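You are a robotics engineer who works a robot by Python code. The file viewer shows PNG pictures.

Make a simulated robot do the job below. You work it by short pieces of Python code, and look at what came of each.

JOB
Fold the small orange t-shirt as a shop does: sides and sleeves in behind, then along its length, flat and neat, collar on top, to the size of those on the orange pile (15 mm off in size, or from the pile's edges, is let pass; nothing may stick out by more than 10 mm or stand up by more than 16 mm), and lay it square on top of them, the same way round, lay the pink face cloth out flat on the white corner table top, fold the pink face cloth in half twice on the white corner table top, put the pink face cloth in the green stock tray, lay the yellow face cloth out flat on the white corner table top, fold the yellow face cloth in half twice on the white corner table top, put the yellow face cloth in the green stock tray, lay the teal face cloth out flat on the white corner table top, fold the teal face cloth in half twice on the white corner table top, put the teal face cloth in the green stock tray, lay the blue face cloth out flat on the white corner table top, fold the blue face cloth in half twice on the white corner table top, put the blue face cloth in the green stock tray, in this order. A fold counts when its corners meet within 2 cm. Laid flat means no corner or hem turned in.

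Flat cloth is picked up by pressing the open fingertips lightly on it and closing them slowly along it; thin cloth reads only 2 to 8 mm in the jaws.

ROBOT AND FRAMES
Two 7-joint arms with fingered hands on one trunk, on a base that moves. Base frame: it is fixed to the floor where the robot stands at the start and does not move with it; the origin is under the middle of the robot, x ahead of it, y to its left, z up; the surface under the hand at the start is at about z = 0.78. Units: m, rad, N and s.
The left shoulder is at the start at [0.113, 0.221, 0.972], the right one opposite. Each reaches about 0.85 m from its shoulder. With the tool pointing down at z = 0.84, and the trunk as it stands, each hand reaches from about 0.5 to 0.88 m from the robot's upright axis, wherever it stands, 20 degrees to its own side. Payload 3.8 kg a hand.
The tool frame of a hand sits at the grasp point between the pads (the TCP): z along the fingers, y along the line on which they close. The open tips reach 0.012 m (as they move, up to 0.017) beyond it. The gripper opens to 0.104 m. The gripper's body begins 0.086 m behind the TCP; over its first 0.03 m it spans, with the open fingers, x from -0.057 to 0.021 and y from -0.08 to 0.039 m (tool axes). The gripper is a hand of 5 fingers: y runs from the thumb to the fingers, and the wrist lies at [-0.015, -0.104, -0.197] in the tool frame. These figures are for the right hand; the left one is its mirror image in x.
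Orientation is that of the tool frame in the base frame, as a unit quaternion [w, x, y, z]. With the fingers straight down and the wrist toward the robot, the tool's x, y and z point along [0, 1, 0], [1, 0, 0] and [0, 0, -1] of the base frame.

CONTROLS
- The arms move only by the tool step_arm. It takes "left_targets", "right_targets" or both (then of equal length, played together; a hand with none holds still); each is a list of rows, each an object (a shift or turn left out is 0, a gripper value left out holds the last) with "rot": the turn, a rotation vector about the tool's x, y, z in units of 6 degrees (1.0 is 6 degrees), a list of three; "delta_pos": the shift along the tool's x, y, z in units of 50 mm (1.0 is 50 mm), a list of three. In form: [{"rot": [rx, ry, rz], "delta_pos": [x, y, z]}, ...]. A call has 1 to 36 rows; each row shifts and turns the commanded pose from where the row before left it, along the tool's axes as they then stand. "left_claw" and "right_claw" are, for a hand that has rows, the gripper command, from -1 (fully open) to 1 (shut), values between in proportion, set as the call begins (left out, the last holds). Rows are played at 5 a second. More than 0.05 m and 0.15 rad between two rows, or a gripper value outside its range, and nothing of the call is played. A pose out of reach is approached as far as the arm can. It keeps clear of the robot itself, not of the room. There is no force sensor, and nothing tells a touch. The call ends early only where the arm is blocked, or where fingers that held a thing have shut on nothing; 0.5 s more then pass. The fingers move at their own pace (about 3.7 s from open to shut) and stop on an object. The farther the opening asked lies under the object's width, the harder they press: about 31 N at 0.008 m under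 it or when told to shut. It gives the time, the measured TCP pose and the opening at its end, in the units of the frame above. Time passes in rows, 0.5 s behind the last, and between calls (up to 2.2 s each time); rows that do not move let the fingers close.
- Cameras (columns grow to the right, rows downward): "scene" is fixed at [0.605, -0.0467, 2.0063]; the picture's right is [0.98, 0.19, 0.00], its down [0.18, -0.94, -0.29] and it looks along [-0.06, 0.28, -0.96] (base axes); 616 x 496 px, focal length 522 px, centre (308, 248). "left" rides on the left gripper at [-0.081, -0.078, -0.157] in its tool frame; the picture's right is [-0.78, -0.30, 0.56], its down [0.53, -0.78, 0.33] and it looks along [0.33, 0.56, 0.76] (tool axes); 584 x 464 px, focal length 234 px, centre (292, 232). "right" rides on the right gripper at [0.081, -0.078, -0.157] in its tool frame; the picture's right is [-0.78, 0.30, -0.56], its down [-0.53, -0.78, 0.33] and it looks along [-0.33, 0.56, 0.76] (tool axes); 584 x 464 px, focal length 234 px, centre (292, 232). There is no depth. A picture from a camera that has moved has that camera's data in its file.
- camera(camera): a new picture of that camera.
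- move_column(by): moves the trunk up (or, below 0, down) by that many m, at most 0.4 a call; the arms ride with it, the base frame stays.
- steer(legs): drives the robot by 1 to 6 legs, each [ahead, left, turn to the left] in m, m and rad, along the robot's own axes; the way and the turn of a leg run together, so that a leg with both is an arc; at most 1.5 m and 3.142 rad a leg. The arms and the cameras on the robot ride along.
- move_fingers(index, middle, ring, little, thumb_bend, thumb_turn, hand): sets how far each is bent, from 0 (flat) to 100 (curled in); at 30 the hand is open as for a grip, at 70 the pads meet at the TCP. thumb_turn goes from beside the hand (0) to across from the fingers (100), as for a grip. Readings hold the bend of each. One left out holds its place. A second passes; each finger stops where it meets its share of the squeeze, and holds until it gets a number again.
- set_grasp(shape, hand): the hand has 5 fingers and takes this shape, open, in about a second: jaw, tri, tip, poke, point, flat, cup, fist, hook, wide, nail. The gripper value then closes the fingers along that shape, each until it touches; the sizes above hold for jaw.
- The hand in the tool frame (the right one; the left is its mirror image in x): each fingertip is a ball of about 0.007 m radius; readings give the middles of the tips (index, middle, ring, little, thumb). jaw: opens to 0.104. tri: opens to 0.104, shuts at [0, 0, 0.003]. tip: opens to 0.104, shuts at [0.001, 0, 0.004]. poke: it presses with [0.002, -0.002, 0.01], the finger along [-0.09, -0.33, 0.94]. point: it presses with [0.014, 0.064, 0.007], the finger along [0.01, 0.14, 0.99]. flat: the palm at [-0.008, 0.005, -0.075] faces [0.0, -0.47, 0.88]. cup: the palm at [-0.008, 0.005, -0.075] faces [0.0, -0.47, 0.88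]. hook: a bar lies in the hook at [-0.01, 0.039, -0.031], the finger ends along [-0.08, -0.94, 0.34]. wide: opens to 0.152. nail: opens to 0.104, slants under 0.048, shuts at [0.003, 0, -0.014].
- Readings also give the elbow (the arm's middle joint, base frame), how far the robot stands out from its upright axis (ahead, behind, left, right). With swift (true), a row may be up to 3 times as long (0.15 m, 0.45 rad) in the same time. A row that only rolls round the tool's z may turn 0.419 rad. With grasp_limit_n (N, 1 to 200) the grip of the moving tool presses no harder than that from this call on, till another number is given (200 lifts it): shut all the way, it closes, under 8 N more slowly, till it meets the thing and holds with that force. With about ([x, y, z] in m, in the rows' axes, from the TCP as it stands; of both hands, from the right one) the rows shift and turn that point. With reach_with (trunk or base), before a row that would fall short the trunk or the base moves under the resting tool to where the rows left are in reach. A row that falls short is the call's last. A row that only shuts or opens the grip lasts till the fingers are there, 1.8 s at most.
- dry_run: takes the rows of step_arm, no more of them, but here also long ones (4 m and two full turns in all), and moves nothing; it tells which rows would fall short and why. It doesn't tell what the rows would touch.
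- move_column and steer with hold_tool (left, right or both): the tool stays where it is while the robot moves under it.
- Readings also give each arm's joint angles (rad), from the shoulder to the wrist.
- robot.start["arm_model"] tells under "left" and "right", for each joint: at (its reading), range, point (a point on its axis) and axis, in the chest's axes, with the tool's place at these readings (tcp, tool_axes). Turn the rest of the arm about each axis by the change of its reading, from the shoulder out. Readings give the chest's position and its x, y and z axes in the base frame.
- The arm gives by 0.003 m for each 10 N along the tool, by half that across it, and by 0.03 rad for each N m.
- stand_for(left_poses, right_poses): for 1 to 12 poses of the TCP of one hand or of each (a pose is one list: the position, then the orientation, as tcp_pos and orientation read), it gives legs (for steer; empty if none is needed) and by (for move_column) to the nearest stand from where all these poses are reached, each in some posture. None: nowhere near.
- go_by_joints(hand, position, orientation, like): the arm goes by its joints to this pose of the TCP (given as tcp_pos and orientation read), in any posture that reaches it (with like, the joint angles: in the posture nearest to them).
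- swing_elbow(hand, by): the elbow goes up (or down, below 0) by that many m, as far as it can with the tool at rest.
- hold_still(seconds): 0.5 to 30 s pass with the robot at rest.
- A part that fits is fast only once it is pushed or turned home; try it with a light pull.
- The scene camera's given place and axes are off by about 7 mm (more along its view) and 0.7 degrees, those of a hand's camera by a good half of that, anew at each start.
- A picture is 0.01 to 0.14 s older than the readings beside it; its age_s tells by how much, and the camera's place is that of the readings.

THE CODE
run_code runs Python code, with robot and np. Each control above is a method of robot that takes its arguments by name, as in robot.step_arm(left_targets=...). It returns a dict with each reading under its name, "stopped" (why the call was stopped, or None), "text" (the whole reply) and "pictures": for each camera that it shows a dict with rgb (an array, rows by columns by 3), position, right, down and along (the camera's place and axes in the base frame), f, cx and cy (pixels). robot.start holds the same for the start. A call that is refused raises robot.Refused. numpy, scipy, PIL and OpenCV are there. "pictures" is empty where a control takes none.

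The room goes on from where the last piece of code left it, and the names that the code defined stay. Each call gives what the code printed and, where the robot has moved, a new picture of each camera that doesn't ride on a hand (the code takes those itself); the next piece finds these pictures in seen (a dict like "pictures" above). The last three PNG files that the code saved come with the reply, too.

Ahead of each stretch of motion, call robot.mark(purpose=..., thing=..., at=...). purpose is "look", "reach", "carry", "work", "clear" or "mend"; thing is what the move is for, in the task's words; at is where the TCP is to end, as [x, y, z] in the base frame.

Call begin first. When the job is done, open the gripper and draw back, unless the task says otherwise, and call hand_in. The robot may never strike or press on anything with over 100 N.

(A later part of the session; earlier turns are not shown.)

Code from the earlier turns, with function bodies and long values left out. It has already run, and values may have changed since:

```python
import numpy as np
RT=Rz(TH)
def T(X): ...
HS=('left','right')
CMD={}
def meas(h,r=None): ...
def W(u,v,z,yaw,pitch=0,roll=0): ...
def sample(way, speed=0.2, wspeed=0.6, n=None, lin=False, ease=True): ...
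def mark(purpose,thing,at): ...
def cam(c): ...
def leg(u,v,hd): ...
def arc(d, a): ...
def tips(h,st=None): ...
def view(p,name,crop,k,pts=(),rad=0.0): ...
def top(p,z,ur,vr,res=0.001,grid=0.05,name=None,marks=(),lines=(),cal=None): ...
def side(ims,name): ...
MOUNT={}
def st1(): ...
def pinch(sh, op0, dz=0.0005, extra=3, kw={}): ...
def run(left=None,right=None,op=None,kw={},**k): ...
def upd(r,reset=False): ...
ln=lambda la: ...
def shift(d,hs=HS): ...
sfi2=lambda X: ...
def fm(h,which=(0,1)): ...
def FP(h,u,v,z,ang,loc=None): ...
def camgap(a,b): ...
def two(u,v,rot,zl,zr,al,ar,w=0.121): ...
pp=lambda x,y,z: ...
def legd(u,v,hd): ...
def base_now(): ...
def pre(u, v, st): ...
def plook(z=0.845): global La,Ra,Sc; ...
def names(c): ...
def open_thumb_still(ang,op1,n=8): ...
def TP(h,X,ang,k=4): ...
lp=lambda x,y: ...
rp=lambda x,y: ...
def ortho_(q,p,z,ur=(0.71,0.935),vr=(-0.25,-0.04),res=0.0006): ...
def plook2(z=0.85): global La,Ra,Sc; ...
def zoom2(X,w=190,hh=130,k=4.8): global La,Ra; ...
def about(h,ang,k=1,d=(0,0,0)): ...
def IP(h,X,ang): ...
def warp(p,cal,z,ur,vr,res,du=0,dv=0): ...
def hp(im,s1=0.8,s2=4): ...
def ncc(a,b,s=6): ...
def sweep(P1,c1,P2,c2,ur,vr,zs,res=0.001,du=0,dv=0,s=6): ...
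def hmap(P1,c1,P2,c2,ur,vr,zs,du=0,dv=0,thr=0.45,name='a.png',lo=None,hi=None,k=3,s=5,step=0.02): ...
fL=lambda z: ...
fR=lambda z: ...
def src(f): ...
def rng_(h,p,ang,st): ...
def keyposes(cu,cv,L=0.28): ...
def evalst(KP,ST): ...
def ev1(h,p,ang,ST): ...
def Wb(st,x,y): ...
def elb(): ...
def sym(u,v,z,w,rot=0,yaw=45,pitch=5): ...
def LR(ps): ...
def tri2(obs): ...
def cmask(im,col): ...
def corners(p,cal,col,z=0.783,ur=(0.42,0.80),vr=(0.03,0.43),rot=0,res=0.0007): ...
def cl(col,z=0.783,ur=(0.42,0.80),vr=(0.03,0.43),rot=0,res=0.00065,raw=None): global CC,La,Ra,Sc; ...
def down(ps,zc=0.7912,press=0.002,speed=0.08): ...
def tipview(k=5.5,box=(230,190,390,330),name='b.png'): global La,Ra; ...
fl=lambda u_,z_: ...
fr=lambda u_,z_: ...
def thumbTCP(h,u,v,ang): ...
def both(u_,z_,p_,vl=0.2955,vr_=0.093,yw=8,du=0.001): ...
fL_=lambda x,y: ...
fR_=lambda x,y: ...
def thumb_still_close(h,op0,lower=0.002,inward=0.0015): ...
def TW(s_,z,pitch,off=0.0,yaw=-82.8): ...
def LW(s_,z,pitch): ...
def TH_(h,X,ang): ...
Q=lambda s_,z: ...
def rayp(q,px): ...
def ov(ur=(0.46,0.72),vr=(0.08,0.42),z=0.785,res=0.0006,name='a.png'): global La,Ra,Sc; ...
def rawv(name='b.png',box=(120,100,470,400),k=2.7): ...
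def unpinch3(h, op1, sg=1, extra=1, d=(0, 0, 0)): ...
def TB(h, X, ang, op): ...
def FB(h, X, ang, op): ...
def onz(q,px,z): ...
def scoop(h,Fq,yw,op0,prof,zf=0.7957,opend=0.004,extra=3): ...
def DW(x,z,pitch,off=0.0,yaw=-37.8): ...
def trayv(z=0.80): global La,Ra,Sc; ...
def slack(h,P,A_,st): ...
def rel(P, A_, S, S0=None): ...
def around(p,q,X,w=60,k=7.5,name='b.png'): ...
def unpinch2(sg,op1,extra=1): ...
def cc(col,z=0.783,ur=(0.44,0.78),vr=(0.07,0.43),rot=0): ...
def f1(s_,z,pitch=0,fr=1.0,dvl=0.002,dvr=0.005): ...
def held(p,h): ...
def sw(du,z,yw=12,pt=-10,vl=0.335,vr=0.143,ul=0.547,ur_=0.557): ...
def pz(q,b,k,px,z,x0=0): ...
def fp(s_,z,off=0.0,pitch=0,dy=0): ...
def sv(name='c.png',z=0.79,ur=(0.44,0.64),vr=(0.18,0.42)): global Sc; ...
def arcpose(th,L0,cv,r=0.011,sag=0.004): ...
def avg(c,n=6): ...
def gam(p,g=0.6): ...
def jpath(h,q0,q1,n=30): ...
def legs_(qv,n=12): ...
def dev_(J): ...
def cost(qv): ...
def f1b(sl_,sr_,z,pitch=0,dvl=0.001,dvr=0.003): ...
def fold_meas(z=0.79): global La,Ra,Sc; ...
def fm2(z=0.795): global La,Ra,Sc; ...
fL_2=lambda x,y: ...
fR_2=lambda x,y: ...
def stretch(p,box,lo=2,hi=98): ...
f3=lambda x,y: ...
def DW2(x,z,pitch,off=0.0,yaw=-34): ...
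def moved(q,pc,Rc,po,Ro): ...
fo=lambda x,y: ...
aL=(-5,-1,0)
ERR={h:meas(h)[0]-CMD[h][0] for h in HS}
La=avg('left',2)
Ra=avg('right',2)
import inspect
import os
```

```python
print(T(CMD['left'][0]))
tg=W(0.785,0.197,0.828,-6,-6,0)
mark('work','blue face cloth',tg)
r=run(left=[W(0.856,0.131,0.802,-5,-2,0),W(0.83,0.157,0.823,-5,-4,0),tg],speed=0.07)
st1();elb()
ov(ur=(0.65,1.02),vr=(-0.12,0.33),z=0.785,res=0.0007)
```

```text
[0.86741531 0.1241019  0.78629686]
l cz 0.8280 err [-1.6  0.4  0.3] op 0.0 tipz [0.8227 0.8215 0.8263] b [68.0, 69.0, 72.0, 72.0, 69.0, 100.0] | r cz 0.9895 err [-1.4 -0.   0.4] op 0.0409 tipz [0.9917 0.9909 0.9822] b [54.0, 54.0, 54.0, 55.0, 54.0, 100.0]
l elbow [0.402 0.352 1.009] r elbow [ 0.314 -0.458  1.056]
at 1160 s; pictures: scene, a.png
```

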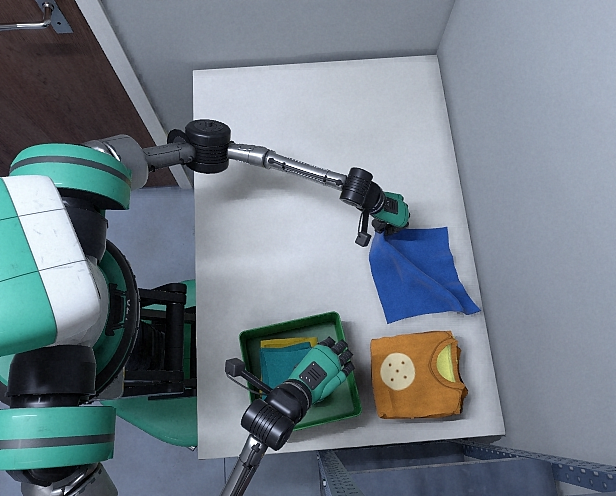

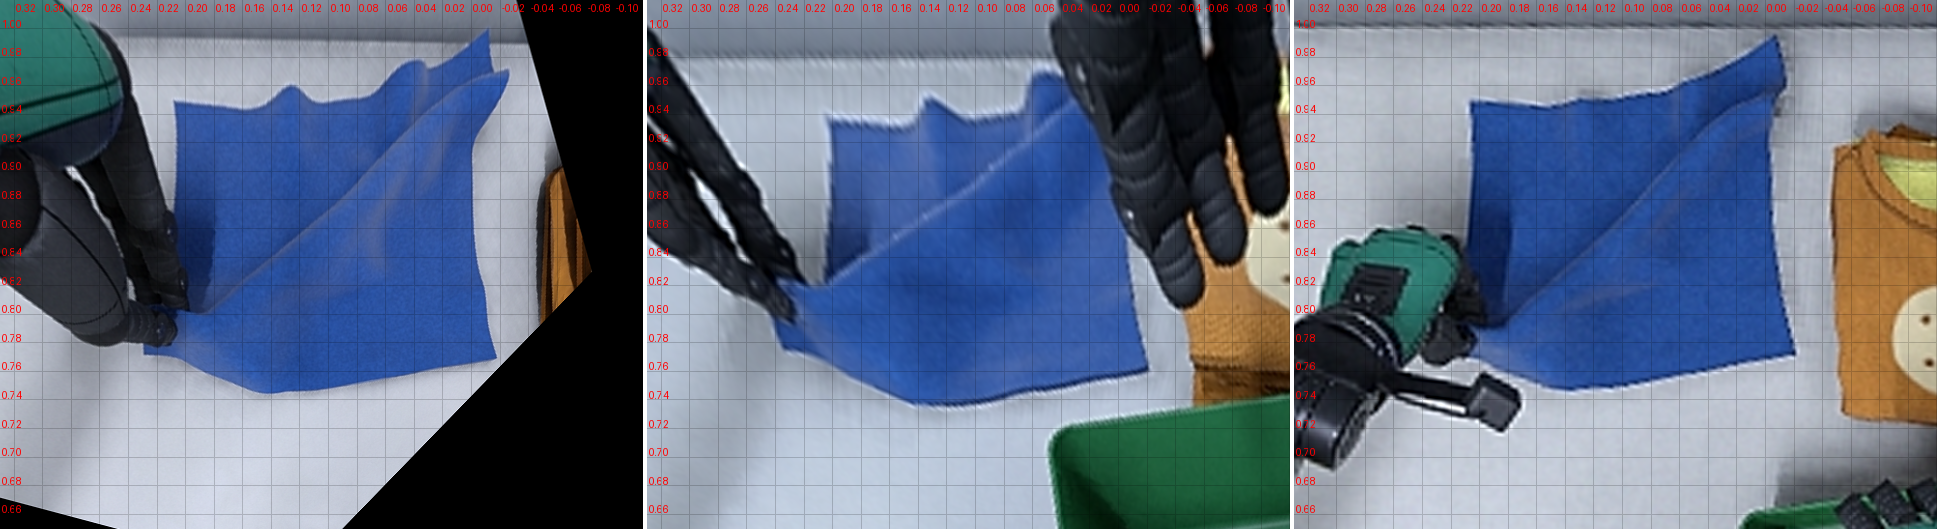

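```python
print(base_now())
d,a=leg(0.057,0.11,0);print(d,a,arc(d,a))
mark('work','blue face cloth',W(0.70,0.325,0.828,-4,-6,0))
upd(robot.steer(legs=[arc(d,a)]),True)
ERR={h:np.zeros(3) for h in HS}
print(base_now());st1();elb()
for h in HS: print(h,T(CMD[h][0]))
ov(ur=(0.58,0.98),vr=(-0.02,0.42),z=0.785,res=0.0007)
```

```text
(np.float64(0.14289476014562988), np.float64(0.000739947919055111), np.float64(-2.2073791529649007))
[-0.09003934  0.10587061  0.        ] 0.03852603405912092 [-0.08798881398060618, 0.10759194536823893, 0.03852603405912092]
(np.float64(0.05545165592770214), np.float64(0.11164154179728858), np.float64(-0.25932264952010087))
l cz 0.8291 err [0. 0. 0.] op 0.0 tipz [0.8236 0.8222 0.8271] b [68.0, 69.0, 72.0, 72.0, 69.0, 100.0] | r cz 0.9908 err [0. 0. 0.] op 0.0409 tipz [0.9926 0.9919 0.983 ] b [54.0, 54.0, 54.0, 55.0, 54.0, 100.0]
l elbow [0.305 0.471 1.009] r elbow [ 0.246 -0.34   1.056]
left [0.69150054 0.33135578 0.8291    ]
right [0.51764812 0.01729351 0.9908    ]
at 1162 s; pictures: scene, a.png
```

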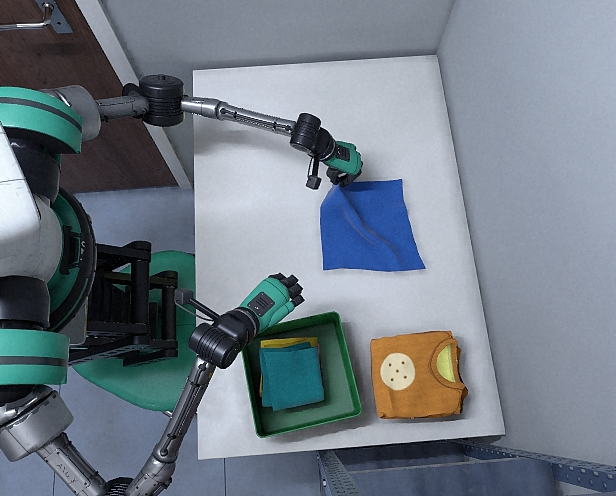

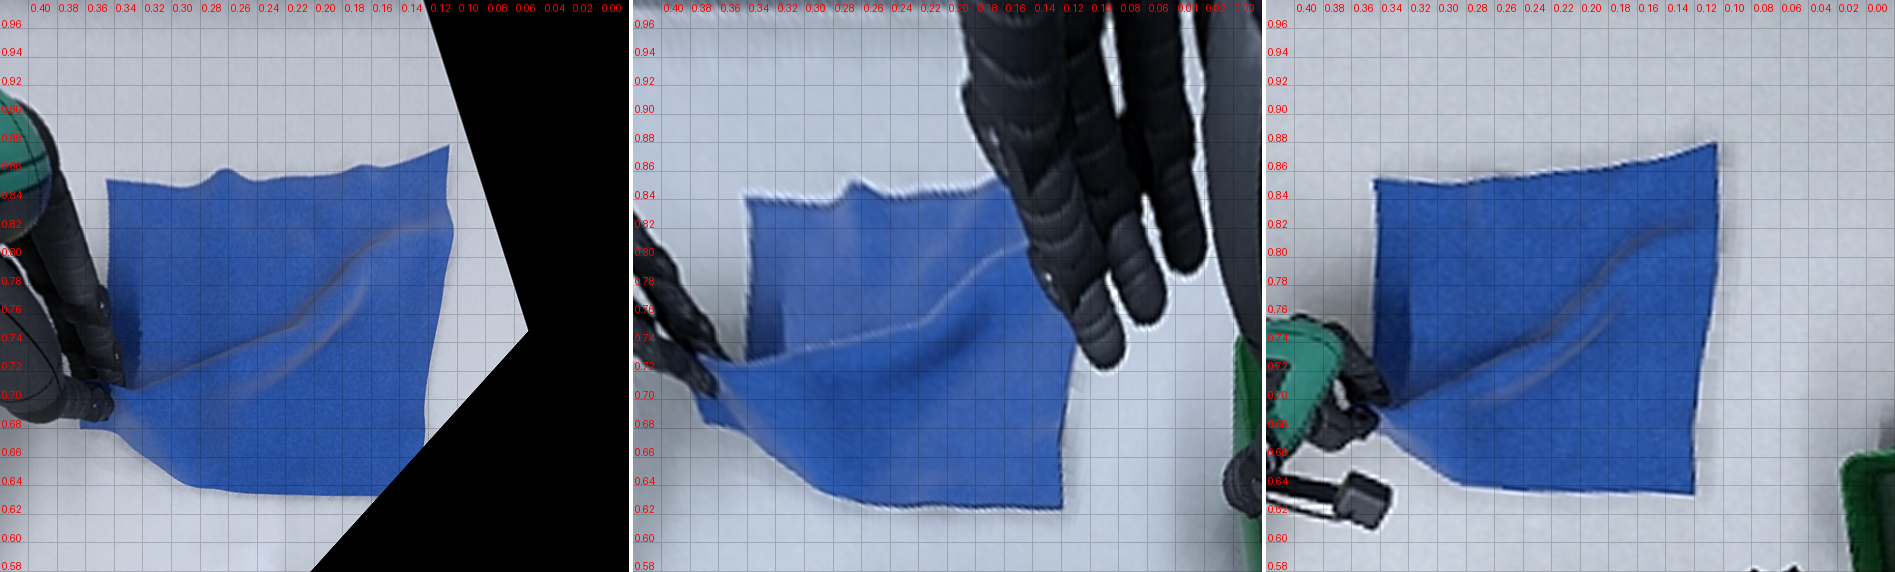

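```python
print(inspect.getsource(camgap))
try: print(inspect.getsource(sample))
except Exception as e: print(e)
hv=FB('right',(0.662,0.148,0.806),(10,-8,0),0.045)
print(T(hv[0]),camgap(CMD['left'],hv))
mark('reach','blue face cloth',hv)
r=run(right=[W(0.575,0.10,0.945,28,3,0),W(0.625,0.14,0.865,14,-5,0),hv],op={'right':0.045},speed=0.13)
st1();elb();print(tips('right')@RT)
ov(ur=(0.58,0.90),vr=(0.05,0.40),z=0.785,res=0.0006)
```

```text
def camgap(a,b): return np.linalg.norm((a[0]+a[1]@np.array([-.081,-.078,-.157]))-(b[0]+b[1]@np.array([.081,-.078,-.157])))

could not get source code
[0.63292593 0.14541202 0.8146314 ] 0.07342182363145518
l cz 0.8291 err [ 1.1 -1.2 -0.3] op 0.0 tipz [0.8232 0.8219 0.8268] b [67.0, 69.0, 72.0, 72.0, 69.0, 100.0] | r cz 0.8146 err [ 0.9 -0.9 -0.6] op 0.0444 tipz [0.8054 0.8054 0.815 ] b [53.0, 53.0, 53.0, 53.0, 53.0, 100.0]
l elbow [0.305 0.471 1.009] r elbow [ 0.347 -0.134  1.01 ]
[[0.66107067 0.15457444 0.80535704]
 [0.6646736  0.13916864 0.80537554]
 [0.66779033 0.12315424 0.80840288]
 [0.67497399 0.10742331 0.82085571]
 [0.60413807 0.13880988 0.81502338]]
at 1165 s; pictures: scene, a.png
```

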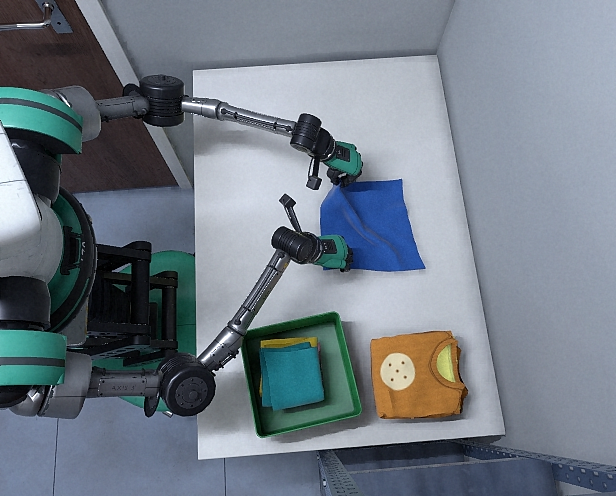

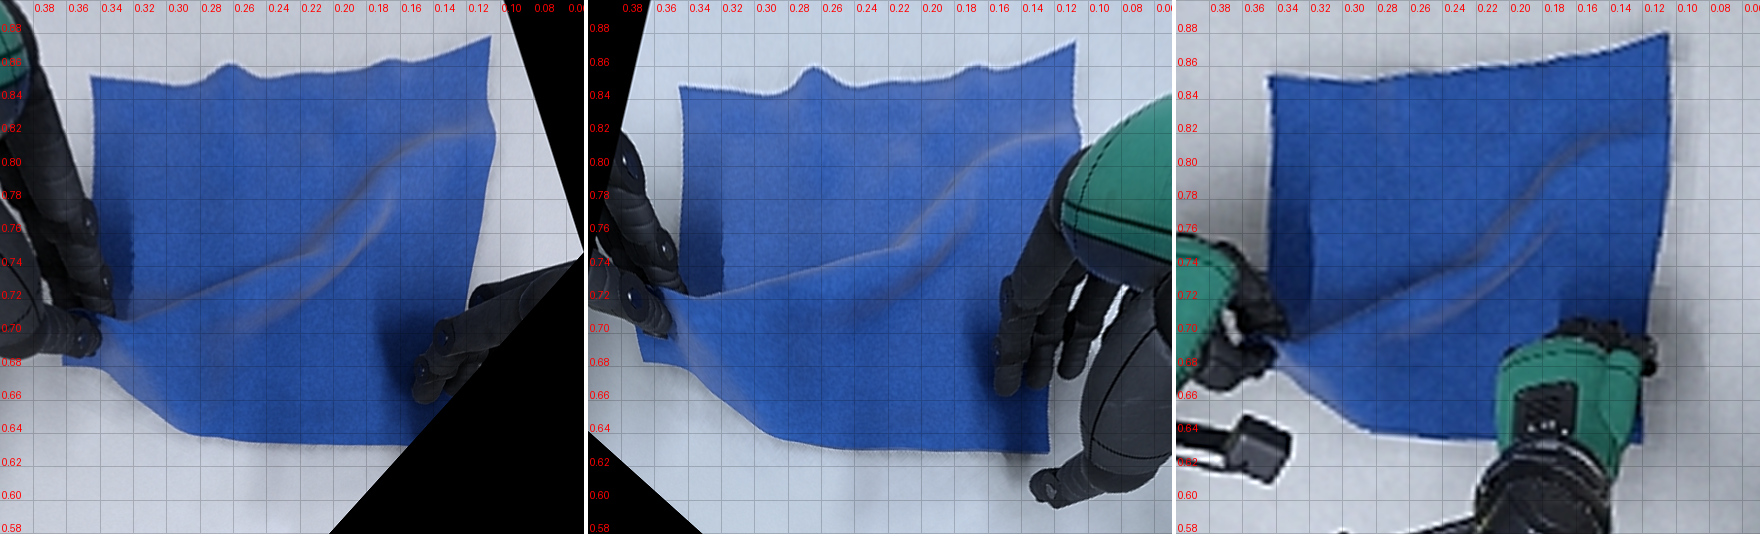

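```python
ERR={h:meas(h)[0]-CMD[h][0] for h in HS};print(ERR)
a0=FB('right',(0.662,0.148,0.7843),(10,-8,0),0.045)
mark('work','blue face cloth',a0)
run(right=[a0],speed=0.06);st1()
l1=W(0.632,0.340,0.818,-6,-10,0);r1=FB('right',(0.592,0.144,0.7843),(10,-8,0),0.045)
mark('work','blue face cloth',l1)
run(left=[l1],right=[r1],speed=0.06);st1();elb()
ov(ur=(0.52,0.84),vr=(0.05,0.40),z=0.785,res=0.0006)
```

```text
{'left': array([ 0.0014, -0.0009, -0.0003]), 'right': array([ 0.00115297, -0.00066555, -0.0006314 ])}
l cz 0.8291 err [ 0.9 -1.2 -0.2] op 0.0 tipz [0.8233 0.822  0.8269] b [67.0, 69.0, 72.0, 72.0, 69.0, 100.0] | r cz 0.7936 err [ 0.8 -0.7  1.1] op 0.0445 tipz [0.7861 0.7875 0.7956] b [53.0, 53.0, 53.0, 53.0, 53.0, 100.0]
l cz 0.8180 err [ 0.8 -1.5 -0.8] op 0.0 tipz [0.8112 0.8099 0.8159] b [67.0, 69.0, 72.0, 72.0, 69.0, 100.0] | r cz 0.7936 err [ 2.3 -0.8  1.2] op 0.0447 tipz [0.7864 0.7876 0.7955] b [53.0, 53.0, 53.0, 53.0, 52.0, 100.0]
l elbow [0.272 0.502 1.001] r elbow [ 0.319 -0.167  0.979]
at 1167 s; pictures: scene, a.png
```

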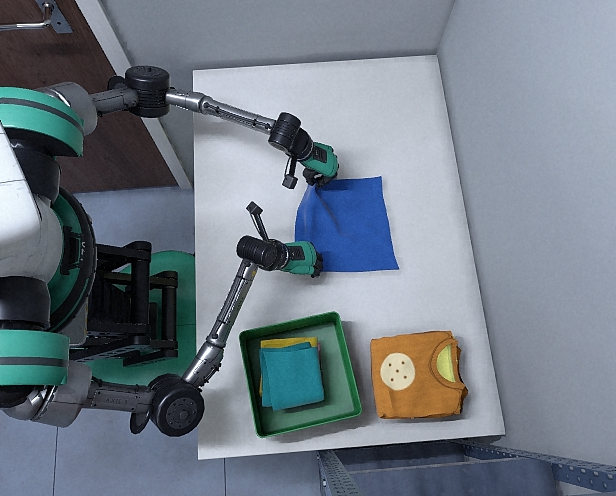

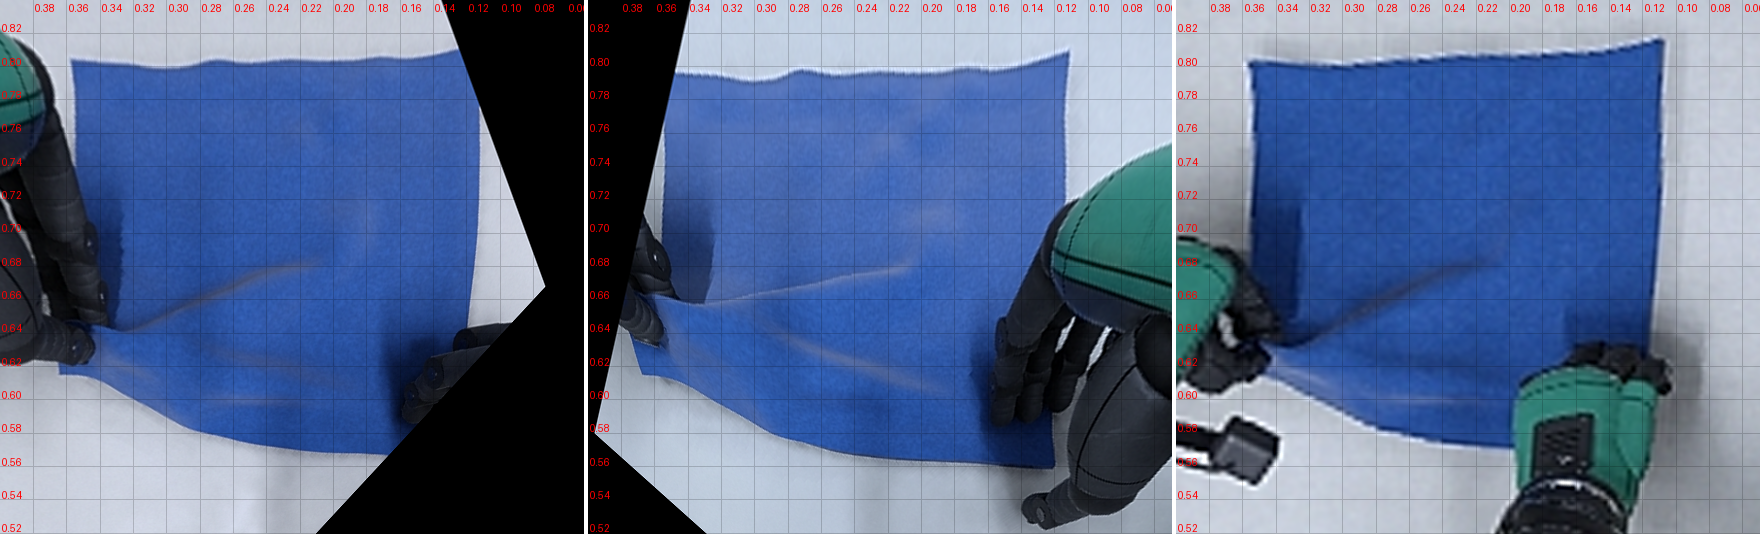

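```python
l1=W(0.560,0.344,0.806,-7,-13,0);r1=FB('right',(0.512,0.141,0.7843),(10,-8,0),0.045)
print(camgap(l1,r1))
mark('work','blue face cloth',l1)
run(left=[l1],right=[r1],speed=0.06);st1();elb()
ov(ur=(0.44,0.78),vr=(0.07,0.42),z=0.785,res=0.0006)
```

```text
0.11423956811259293
l cz 0.8060 err [ 0.4 -1.2 -0.1] op 0.0 tipz [0.7997 0.7986 0.8051] b [67.0, 69.0, 72.0, 72.0, 69.0, 100.0] | r cz 0.7936 err [ 1.7 -0.3  2.2] op 0.0444 tipz [0.7874 0.7882 0.7966] b [53.0, 52.0, 53.0, 53.0, 52.0, 100.0]
l elbow [0.227 0.538 1.001] r elbow [ 0.292 -0.195  0.963]
at 1169 s; pictures: scene, a.png
```

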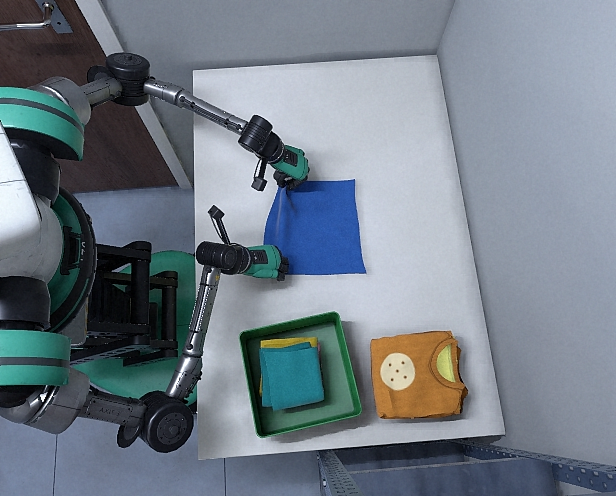

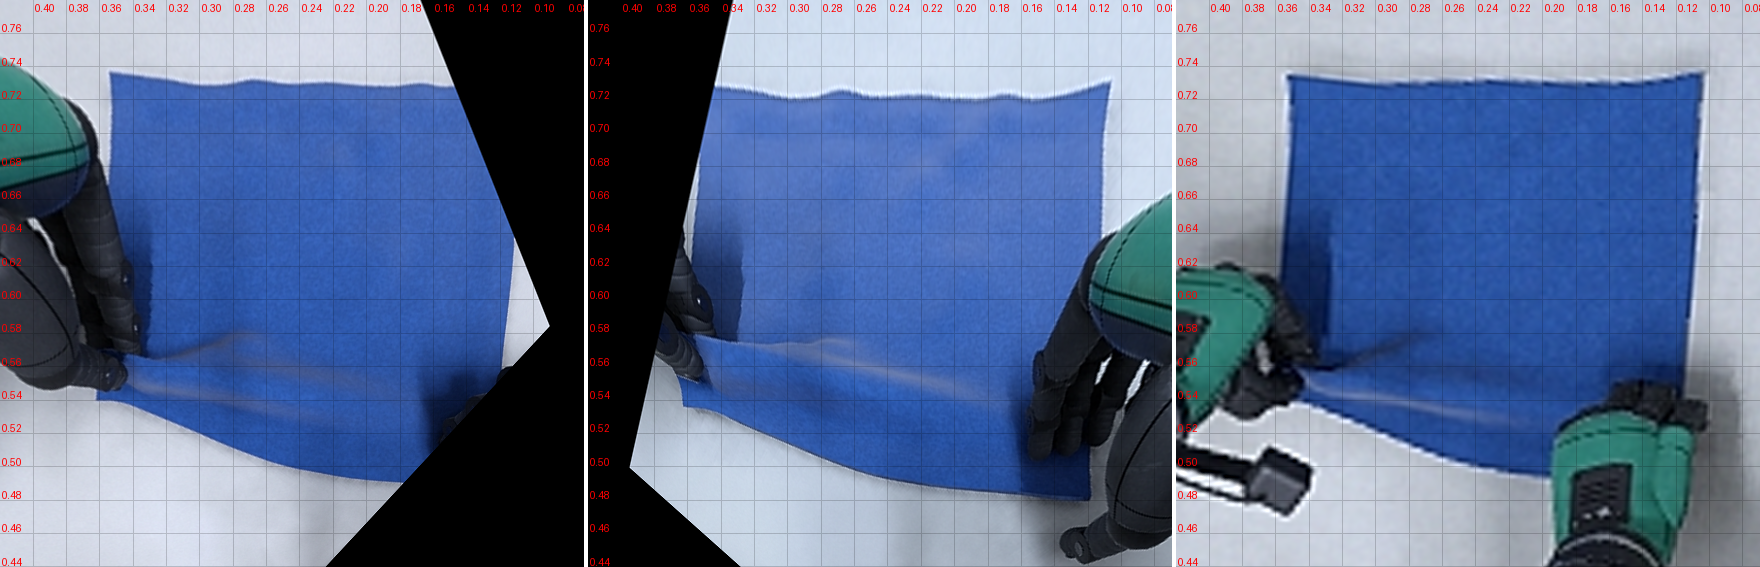

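```python
mark('clear','blue face cloth',W(0.57,0.345,0.85,-8,-8,0))
unpinch2({'left':1},0.044);st1()
pl=T(CMD['left'][0]);pr=T(CMD['right'][0]);print(pl,pr)
run(left=[W(pl[0],pl[1]+0.002,0.83,-7,-11,0),W(pl[0]+0.02,pl[1],0.865,-8,-7,0)],right=[W(pr[0]+0.002,pr[1],0.825,10,-7,0),W(pr[0]+0.04,pr[1],0.865,9,-5,0)],speed=0.09);st1()
ov(ur=(0.44,0.78),vr=(0.07,0.42),z=0.783,res=0.0006);cc('blue')
```

```text
l cz 0.8106 err [ 1.1 -1.1 -0.2] op 0.0447 tipz [0.8    0.7997 0.8143] b [53.0, 53.0, 53.0, 53.0, 52.0, 100.0] | r cz 0.7936 err [ 1.4 -0.5  2. ] op 0.045 tipz [0.7879 0.7874 0.7964] b [53.0, 53.0, 53.0, 53.0, 52.0, 100.0]
[0.5401743  0.34643429 0.8106115 ] [0.48199276 0.13936149 0.7935628 ]
l cz 0.8650 err [ 1.2 -1.1 -0.6] op 0.0447 tipz [0.8569 0.8568 0.8651] b [53.0, 53.0, 53.0, 53.0, 52.0, 100.0] | r cz 0.8650 err [ 0.5 -1.   0.2] op 0.0445 tipz [0.8575 0.8584 0.8648] b [53.0, 53.0, 53.0, 53.0, 52.0, 100.0]
L nl,nr,fr,fl [[0.491, 0.357], [0.528, 0.115], [0.738, 0.103], [0.739, 0.353]]
R nl,nr,fr,fl [[0.486, 0.357], [0.48, 0.114], [0.732, 0.106], [0.732, 0.354]]
S nl,nr,fr,fl [[0.491, 0.353], [0.486, 0.113], [0.735, 0.104], [0.736, 0.351]]
at 1173 s; pictures: scene, a.png
```

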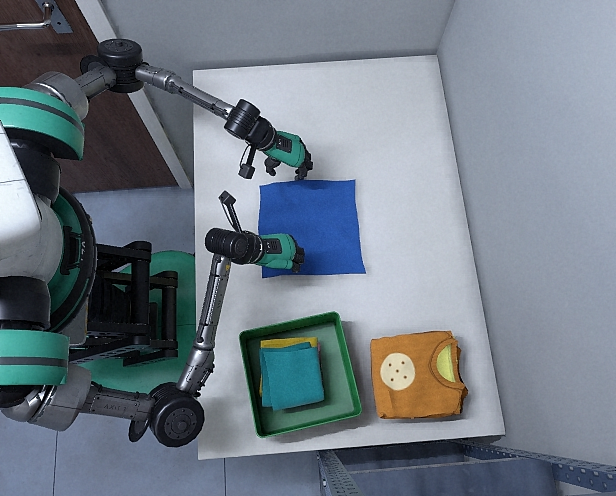

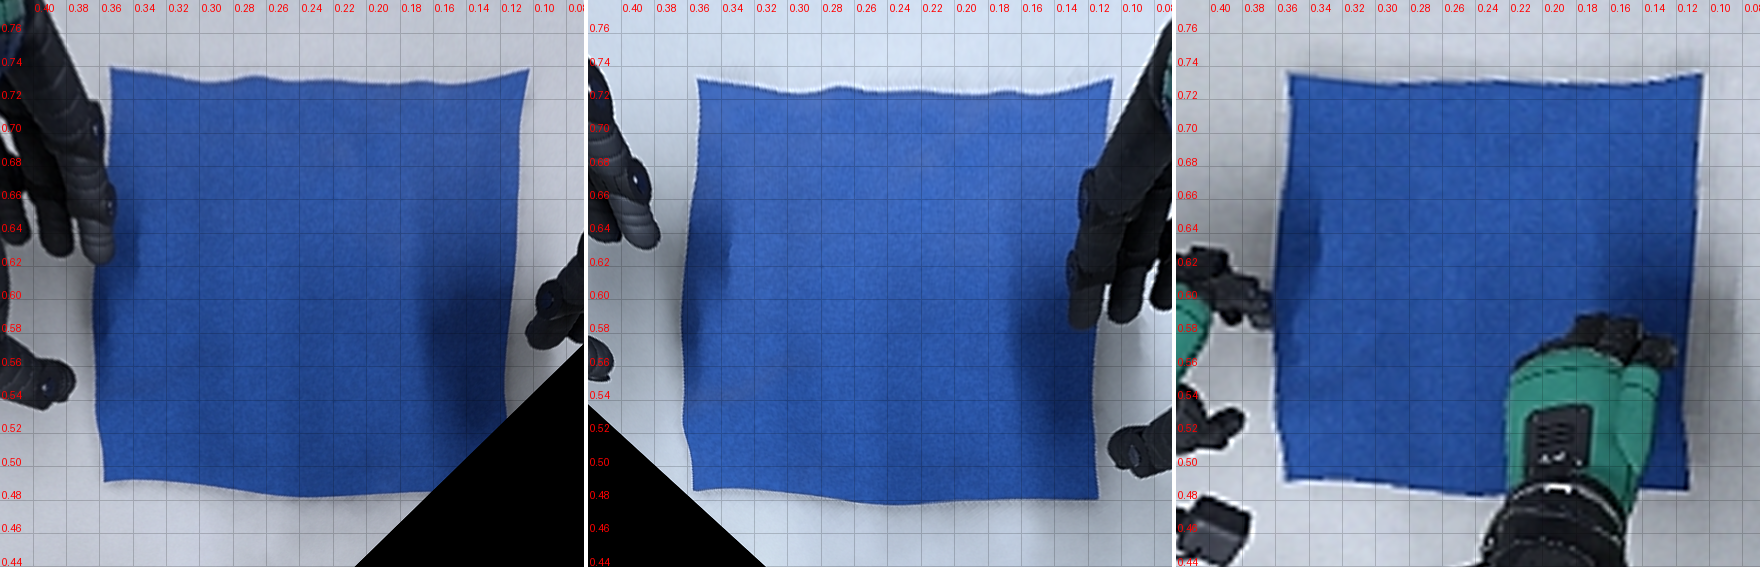

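```python
hl=TB('left',(0.691,0.332,0.800),(-8,-1,0),0.04);hr=TB('right',(0.690,0.131,0.800),(8,-1,0),0.04)
print(T(hl[0]),T(hr[0]),camgap(hl,hr))
mark('reach','blue face cloth',hl)
run(left=[W(0.65,0.337,0.86,-8,-3,0),W(0.705,0.329,0.83,-8,-1,0),hl],right=[W(0.63,0.136,0.865,8,-3,0),W(0.703,0.134,0.83,8,-1,0),hr],op={'left':0.04,'right':0.04},speed=0.13)
st1();elb()
for h in HS: print(h,(tips(h)@RT).round(4).tolist())
ov(ur=(0.62,0.80),vr=(0.07,0.40),z=0.783,res=0.0006)
```

```text
[0.71719743 0.32940379 0.80431937] [0.71637282 0.13578707 0.80465077] 0.054145608491763364
l cz 0.8043 err [ 0.8 -0.2 -0. ] op 0.0405 tipz [0.7997 0.7996 0.8023] b [55.0, 55.0, 55.0, 55.0, 54.0, 100.0] | r cz 0.8047 err [ 0.3 -0.1 -0.7] op 0.0404 tipz [0.7991 0.7994 0.8016] b [55.0, 55.0, 54.0, 54.0, 54.0, 100.0]
l elbow [0.307 0.46  1.002] r elbow [ 0.358 -0.094  1.028]
left [[0.7437, 0.3186, 0.7997], [0.746, 0.3363, 0.7996], [0.75, 0.3531, 0.8038], [0.7534, 0.3668, 0.8155], [0.6905, 0.3327, 0.8023]]
right [[0.7425, 0.1451, 0.7991], [0.7449, 0.1285, 0.7994], [0.748, 0.1131, 0.8018], [0.753, 0.0975, 0.8155], [0.6886, 0.1317, 0.8016]]
at 1176 s; pictures: scene, a.png
```

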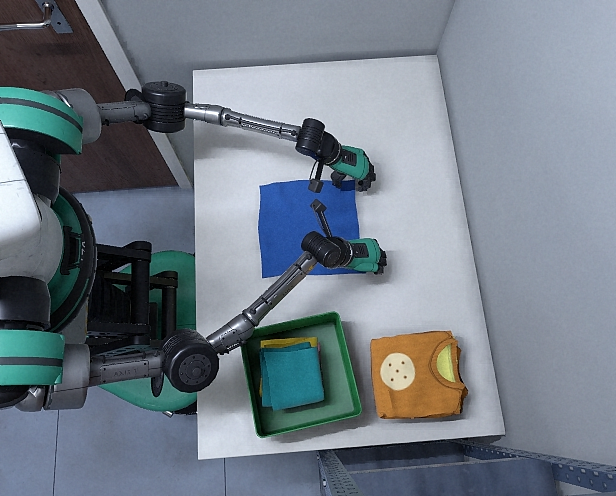

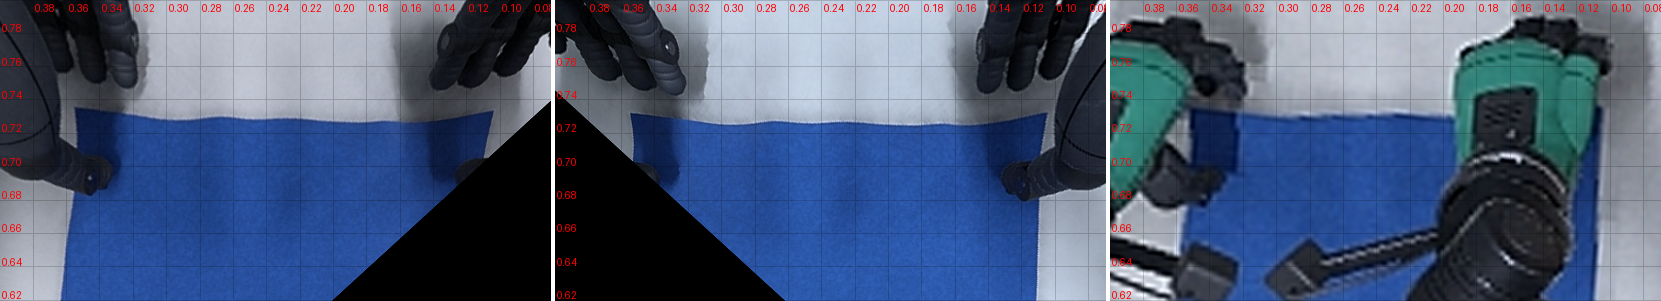

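```python
ERR={h:meas(h)[0]-CMD[h][0] for h in HS};print(ERR)
gl=TB('left',(0.6885,0.332,0.7838),(-8,-1,0),0.04);gr=TB('right',(0.6865,0.131,0.7838),(8,-1,0),0.04)
mark('reach','blue face cloth',gl)
run(left=[gl],right=[gr],speed=0.05);st1()
pinch({'left':-1,'right':-1},0.04,dz=0);st1()
PL=T(CMD['left'][0]);PR=T(CMD['right'][0]);print(PL,PR)
La=cam('left');Ra=cam('right')
side([view(gam(La,0.6),'b.png',(120,100,470,400),2.7),view(gam(Ra,0.6),'b.png',(114,100,464,400),2.7)],'b.png')
```

```text
{'left': array([ 8.16052610e-04,  1.37970896e-05, -1.93734512e-05]), 'right': array([ 2.68850234e-04,  9.13224861e-06, -6.50772789e-04])}
l cz 0.7878 err [ 0.7 -0.5  1.5] op 0.0406 tipz [0.7847 0.7846 0.7873] b [55.0, 55.0, 55.0, 55.0, 54.0, 100.0] | r cz 0.7885 err [-0.1  0.4  0.8] op 0.0404 tipz [0.7844 0.7847 0.7874] b [55.0, 55.0, 54.0, 54.0, 54.0, 100.0]
l cz 0.7878 err [ 1.4 -1.   2.8] op 0.0 tipz [0.7874 0.7858 0.7866] b [70.0, 70.0, 72.0, 72.0, 70.0, 100.0] | r cz 0.7885 err [0.8 0.5 2.2] op 0.0 tipz [0.7851 0.785  0.7868] b [68.0, 70.0, 72.0, 72.0, 70.0, 100.0]
[0.69669598 0.33094188 0.78783875] [0.69522452 0.13232595 0.78847015]
at 1179 s; pictures: scene, b.png
```

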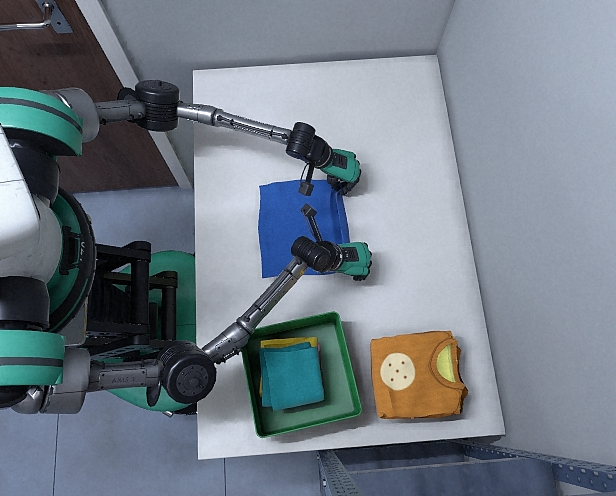

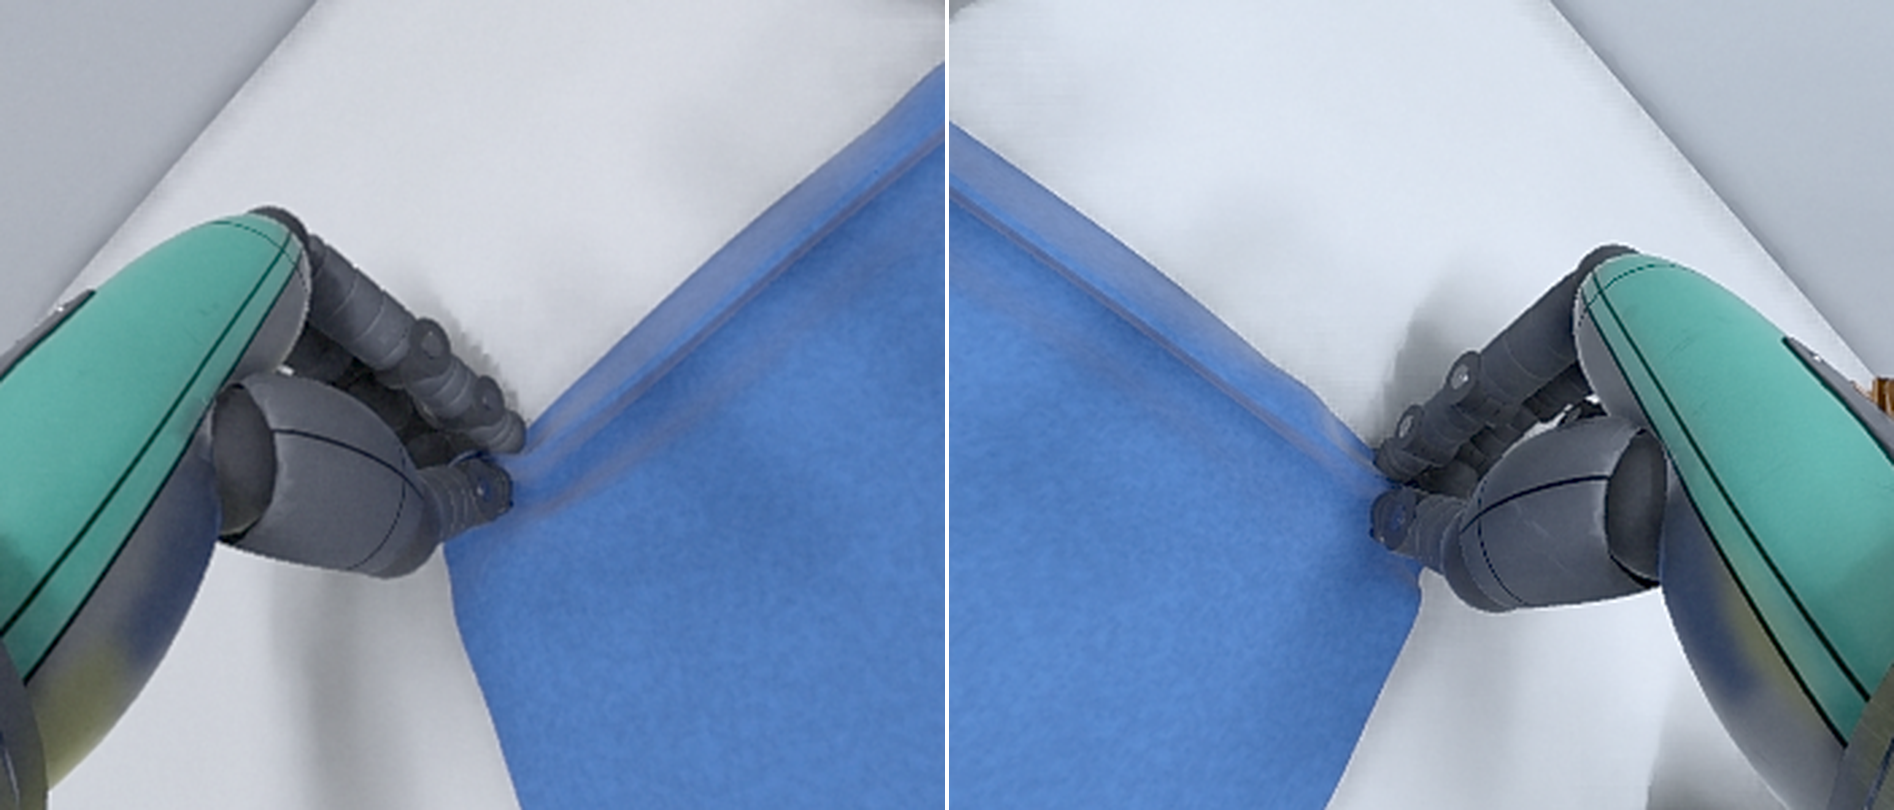

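```python
def f2(s_,z,fr,dz_r=-0.003,ds_r=0.0,dvl=0.007,dvr=0.009,pitch=0):
    return W(PL[0]-s_,PL[1]+dvl*fr,z,-8,pitch,0),W(PR[0]-s_*0.99+ds_r,PR[1]+dvr*fr,z+dz_r,8,pitch,0)
ps=[f2(0.006,0.812,0.05,0),f2(0.026,0.838,0.2,-0.001),f2(0.056,0.857,0.45,-0.002),f2(0.088,0.863,0.7),f2(0.117,0.853,0.9)]
print([round(camgap(*p),3) for p in ps])
mark('work','blue face cloth',f2(0.157,0.813,1)[0])
run(**LR(ps),speed=0.07);st1();elb()
Sc=avg('scene',3);La=cam('left');Ra=cam('right')
ur=(0.46,0.68);vr=(0.07,0.40)
side([top(La,0.785,ur,vr,res=0.0005,grid=0.01,cal=MOUNT['left']),top(Ra,0.785,ur,vr,res=0.0005,grid=0.01,cal=MOUNT['right']),top(Sc,0.79,ur,vr,res=0.0005,grid=0.01)],'a.png')
side([view(gam(La,0.6),'b.png',(120,100,470,400),2.7),view(gam(Ra,0.6),'b.png',(114,100,464,400),2.7)],'b.png')
```

```text
[np.float64(0.06), np.float64(0.06), np.float64(0.059), np.float64(0.059), np.float64(0.058)]
l cz 0.8530 err [ 1.4 -0.6  0.4] op 0.0 tipz [0.8491 0.8487 0.8496] b [70.0, 70.0, 72.0, 72.0, 70.0, 100.0] | r cz 0.8500 err [ 0.9 -0.6  0.5] op 0.0 tipz [0.8455 0.8449 0.8464] b [68.0, 71.0, 72.0, 72.0, 70.0, 100.0]
l elbow [0.212 0.554 1.011] r elbow [ 0.326 -0.176  0.991]
at 1183 s; pictures: scene, a.png, b.png
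```

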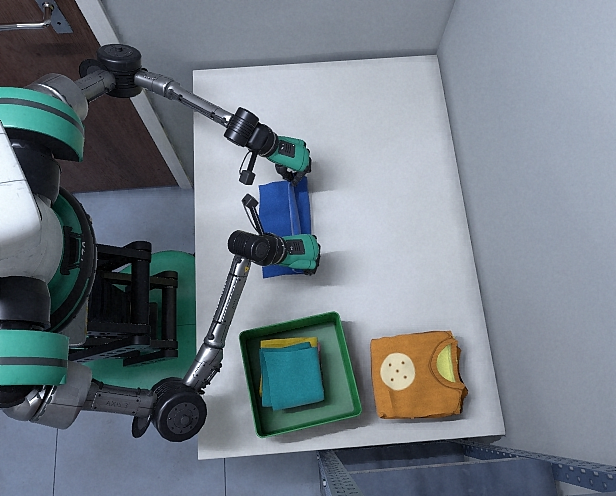

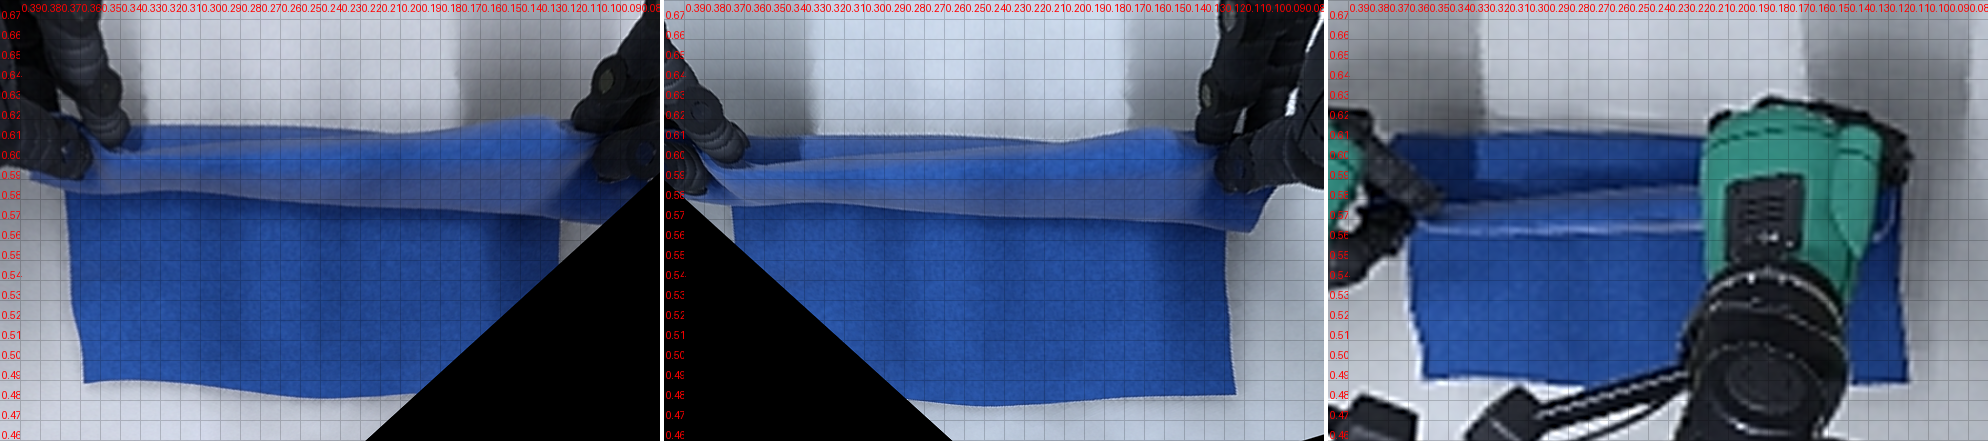

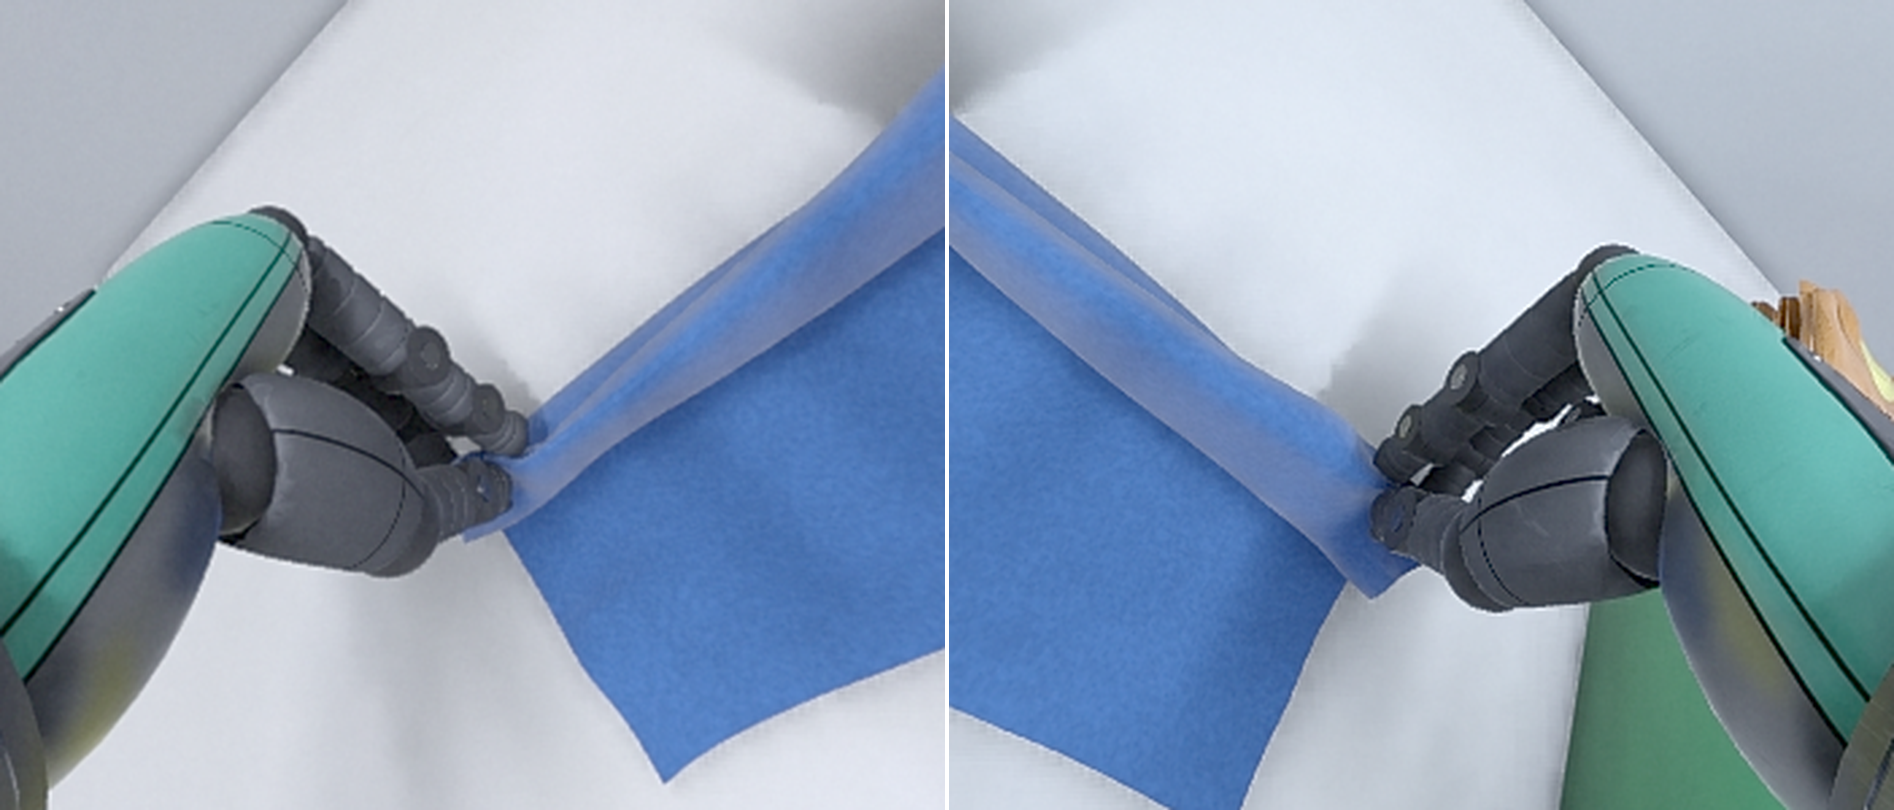

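```python
ps=[f2(0.137,0.838,1.0,-0.001),f2(0.147,0.826,1.0,0)]
run(**LR(ps),speed=0.05);st1();elb()
def fmid():
    global Sc,La,Ra
    Sc=avg('scene',3);La=cam('left');Ra=cam('right')
    ur=(0.46,0.66);vr=(0.07,0.40)
    side([top(La,0.787,ur,vr,res=0.0005,grid=0.01,cal=MOUNT['left']),top(Ra,0.787,ur,vr,res=0.0005,grid=0.01,cal=MOUNT['right']),top(Sc,0.79,ur,vr,res=0.0005,grid=0.01)],'a.png')
    side([view(gam(La,0.6),'b.png',(120,100,470,400),2.7),view(gam(Ra,0.6),'b.png',(114,100,464,400),2.7)],'b.png')
fmid()
```

```text
l cz 0.8260 err [ 1.3 -1.   0.1] op 0.0 tipz [0.8218 0.8214 0.8223] b [70.0, 70.0, 72.0, 72.0, 70.0, 100.0] | r cz 0.8260 err [ 0.9 -0.   0.6] op 0.0 tipz [0.8216 0.8216 0.8225] b [68.0, 71.0, 72.0, 72.0, 70.0, 100.0]
l elbow [0.187 0.565 1.012] r elbow [ 0.311 -0.184  0.976]
at 1184 s; pictures: scene, a.png, b.png
```

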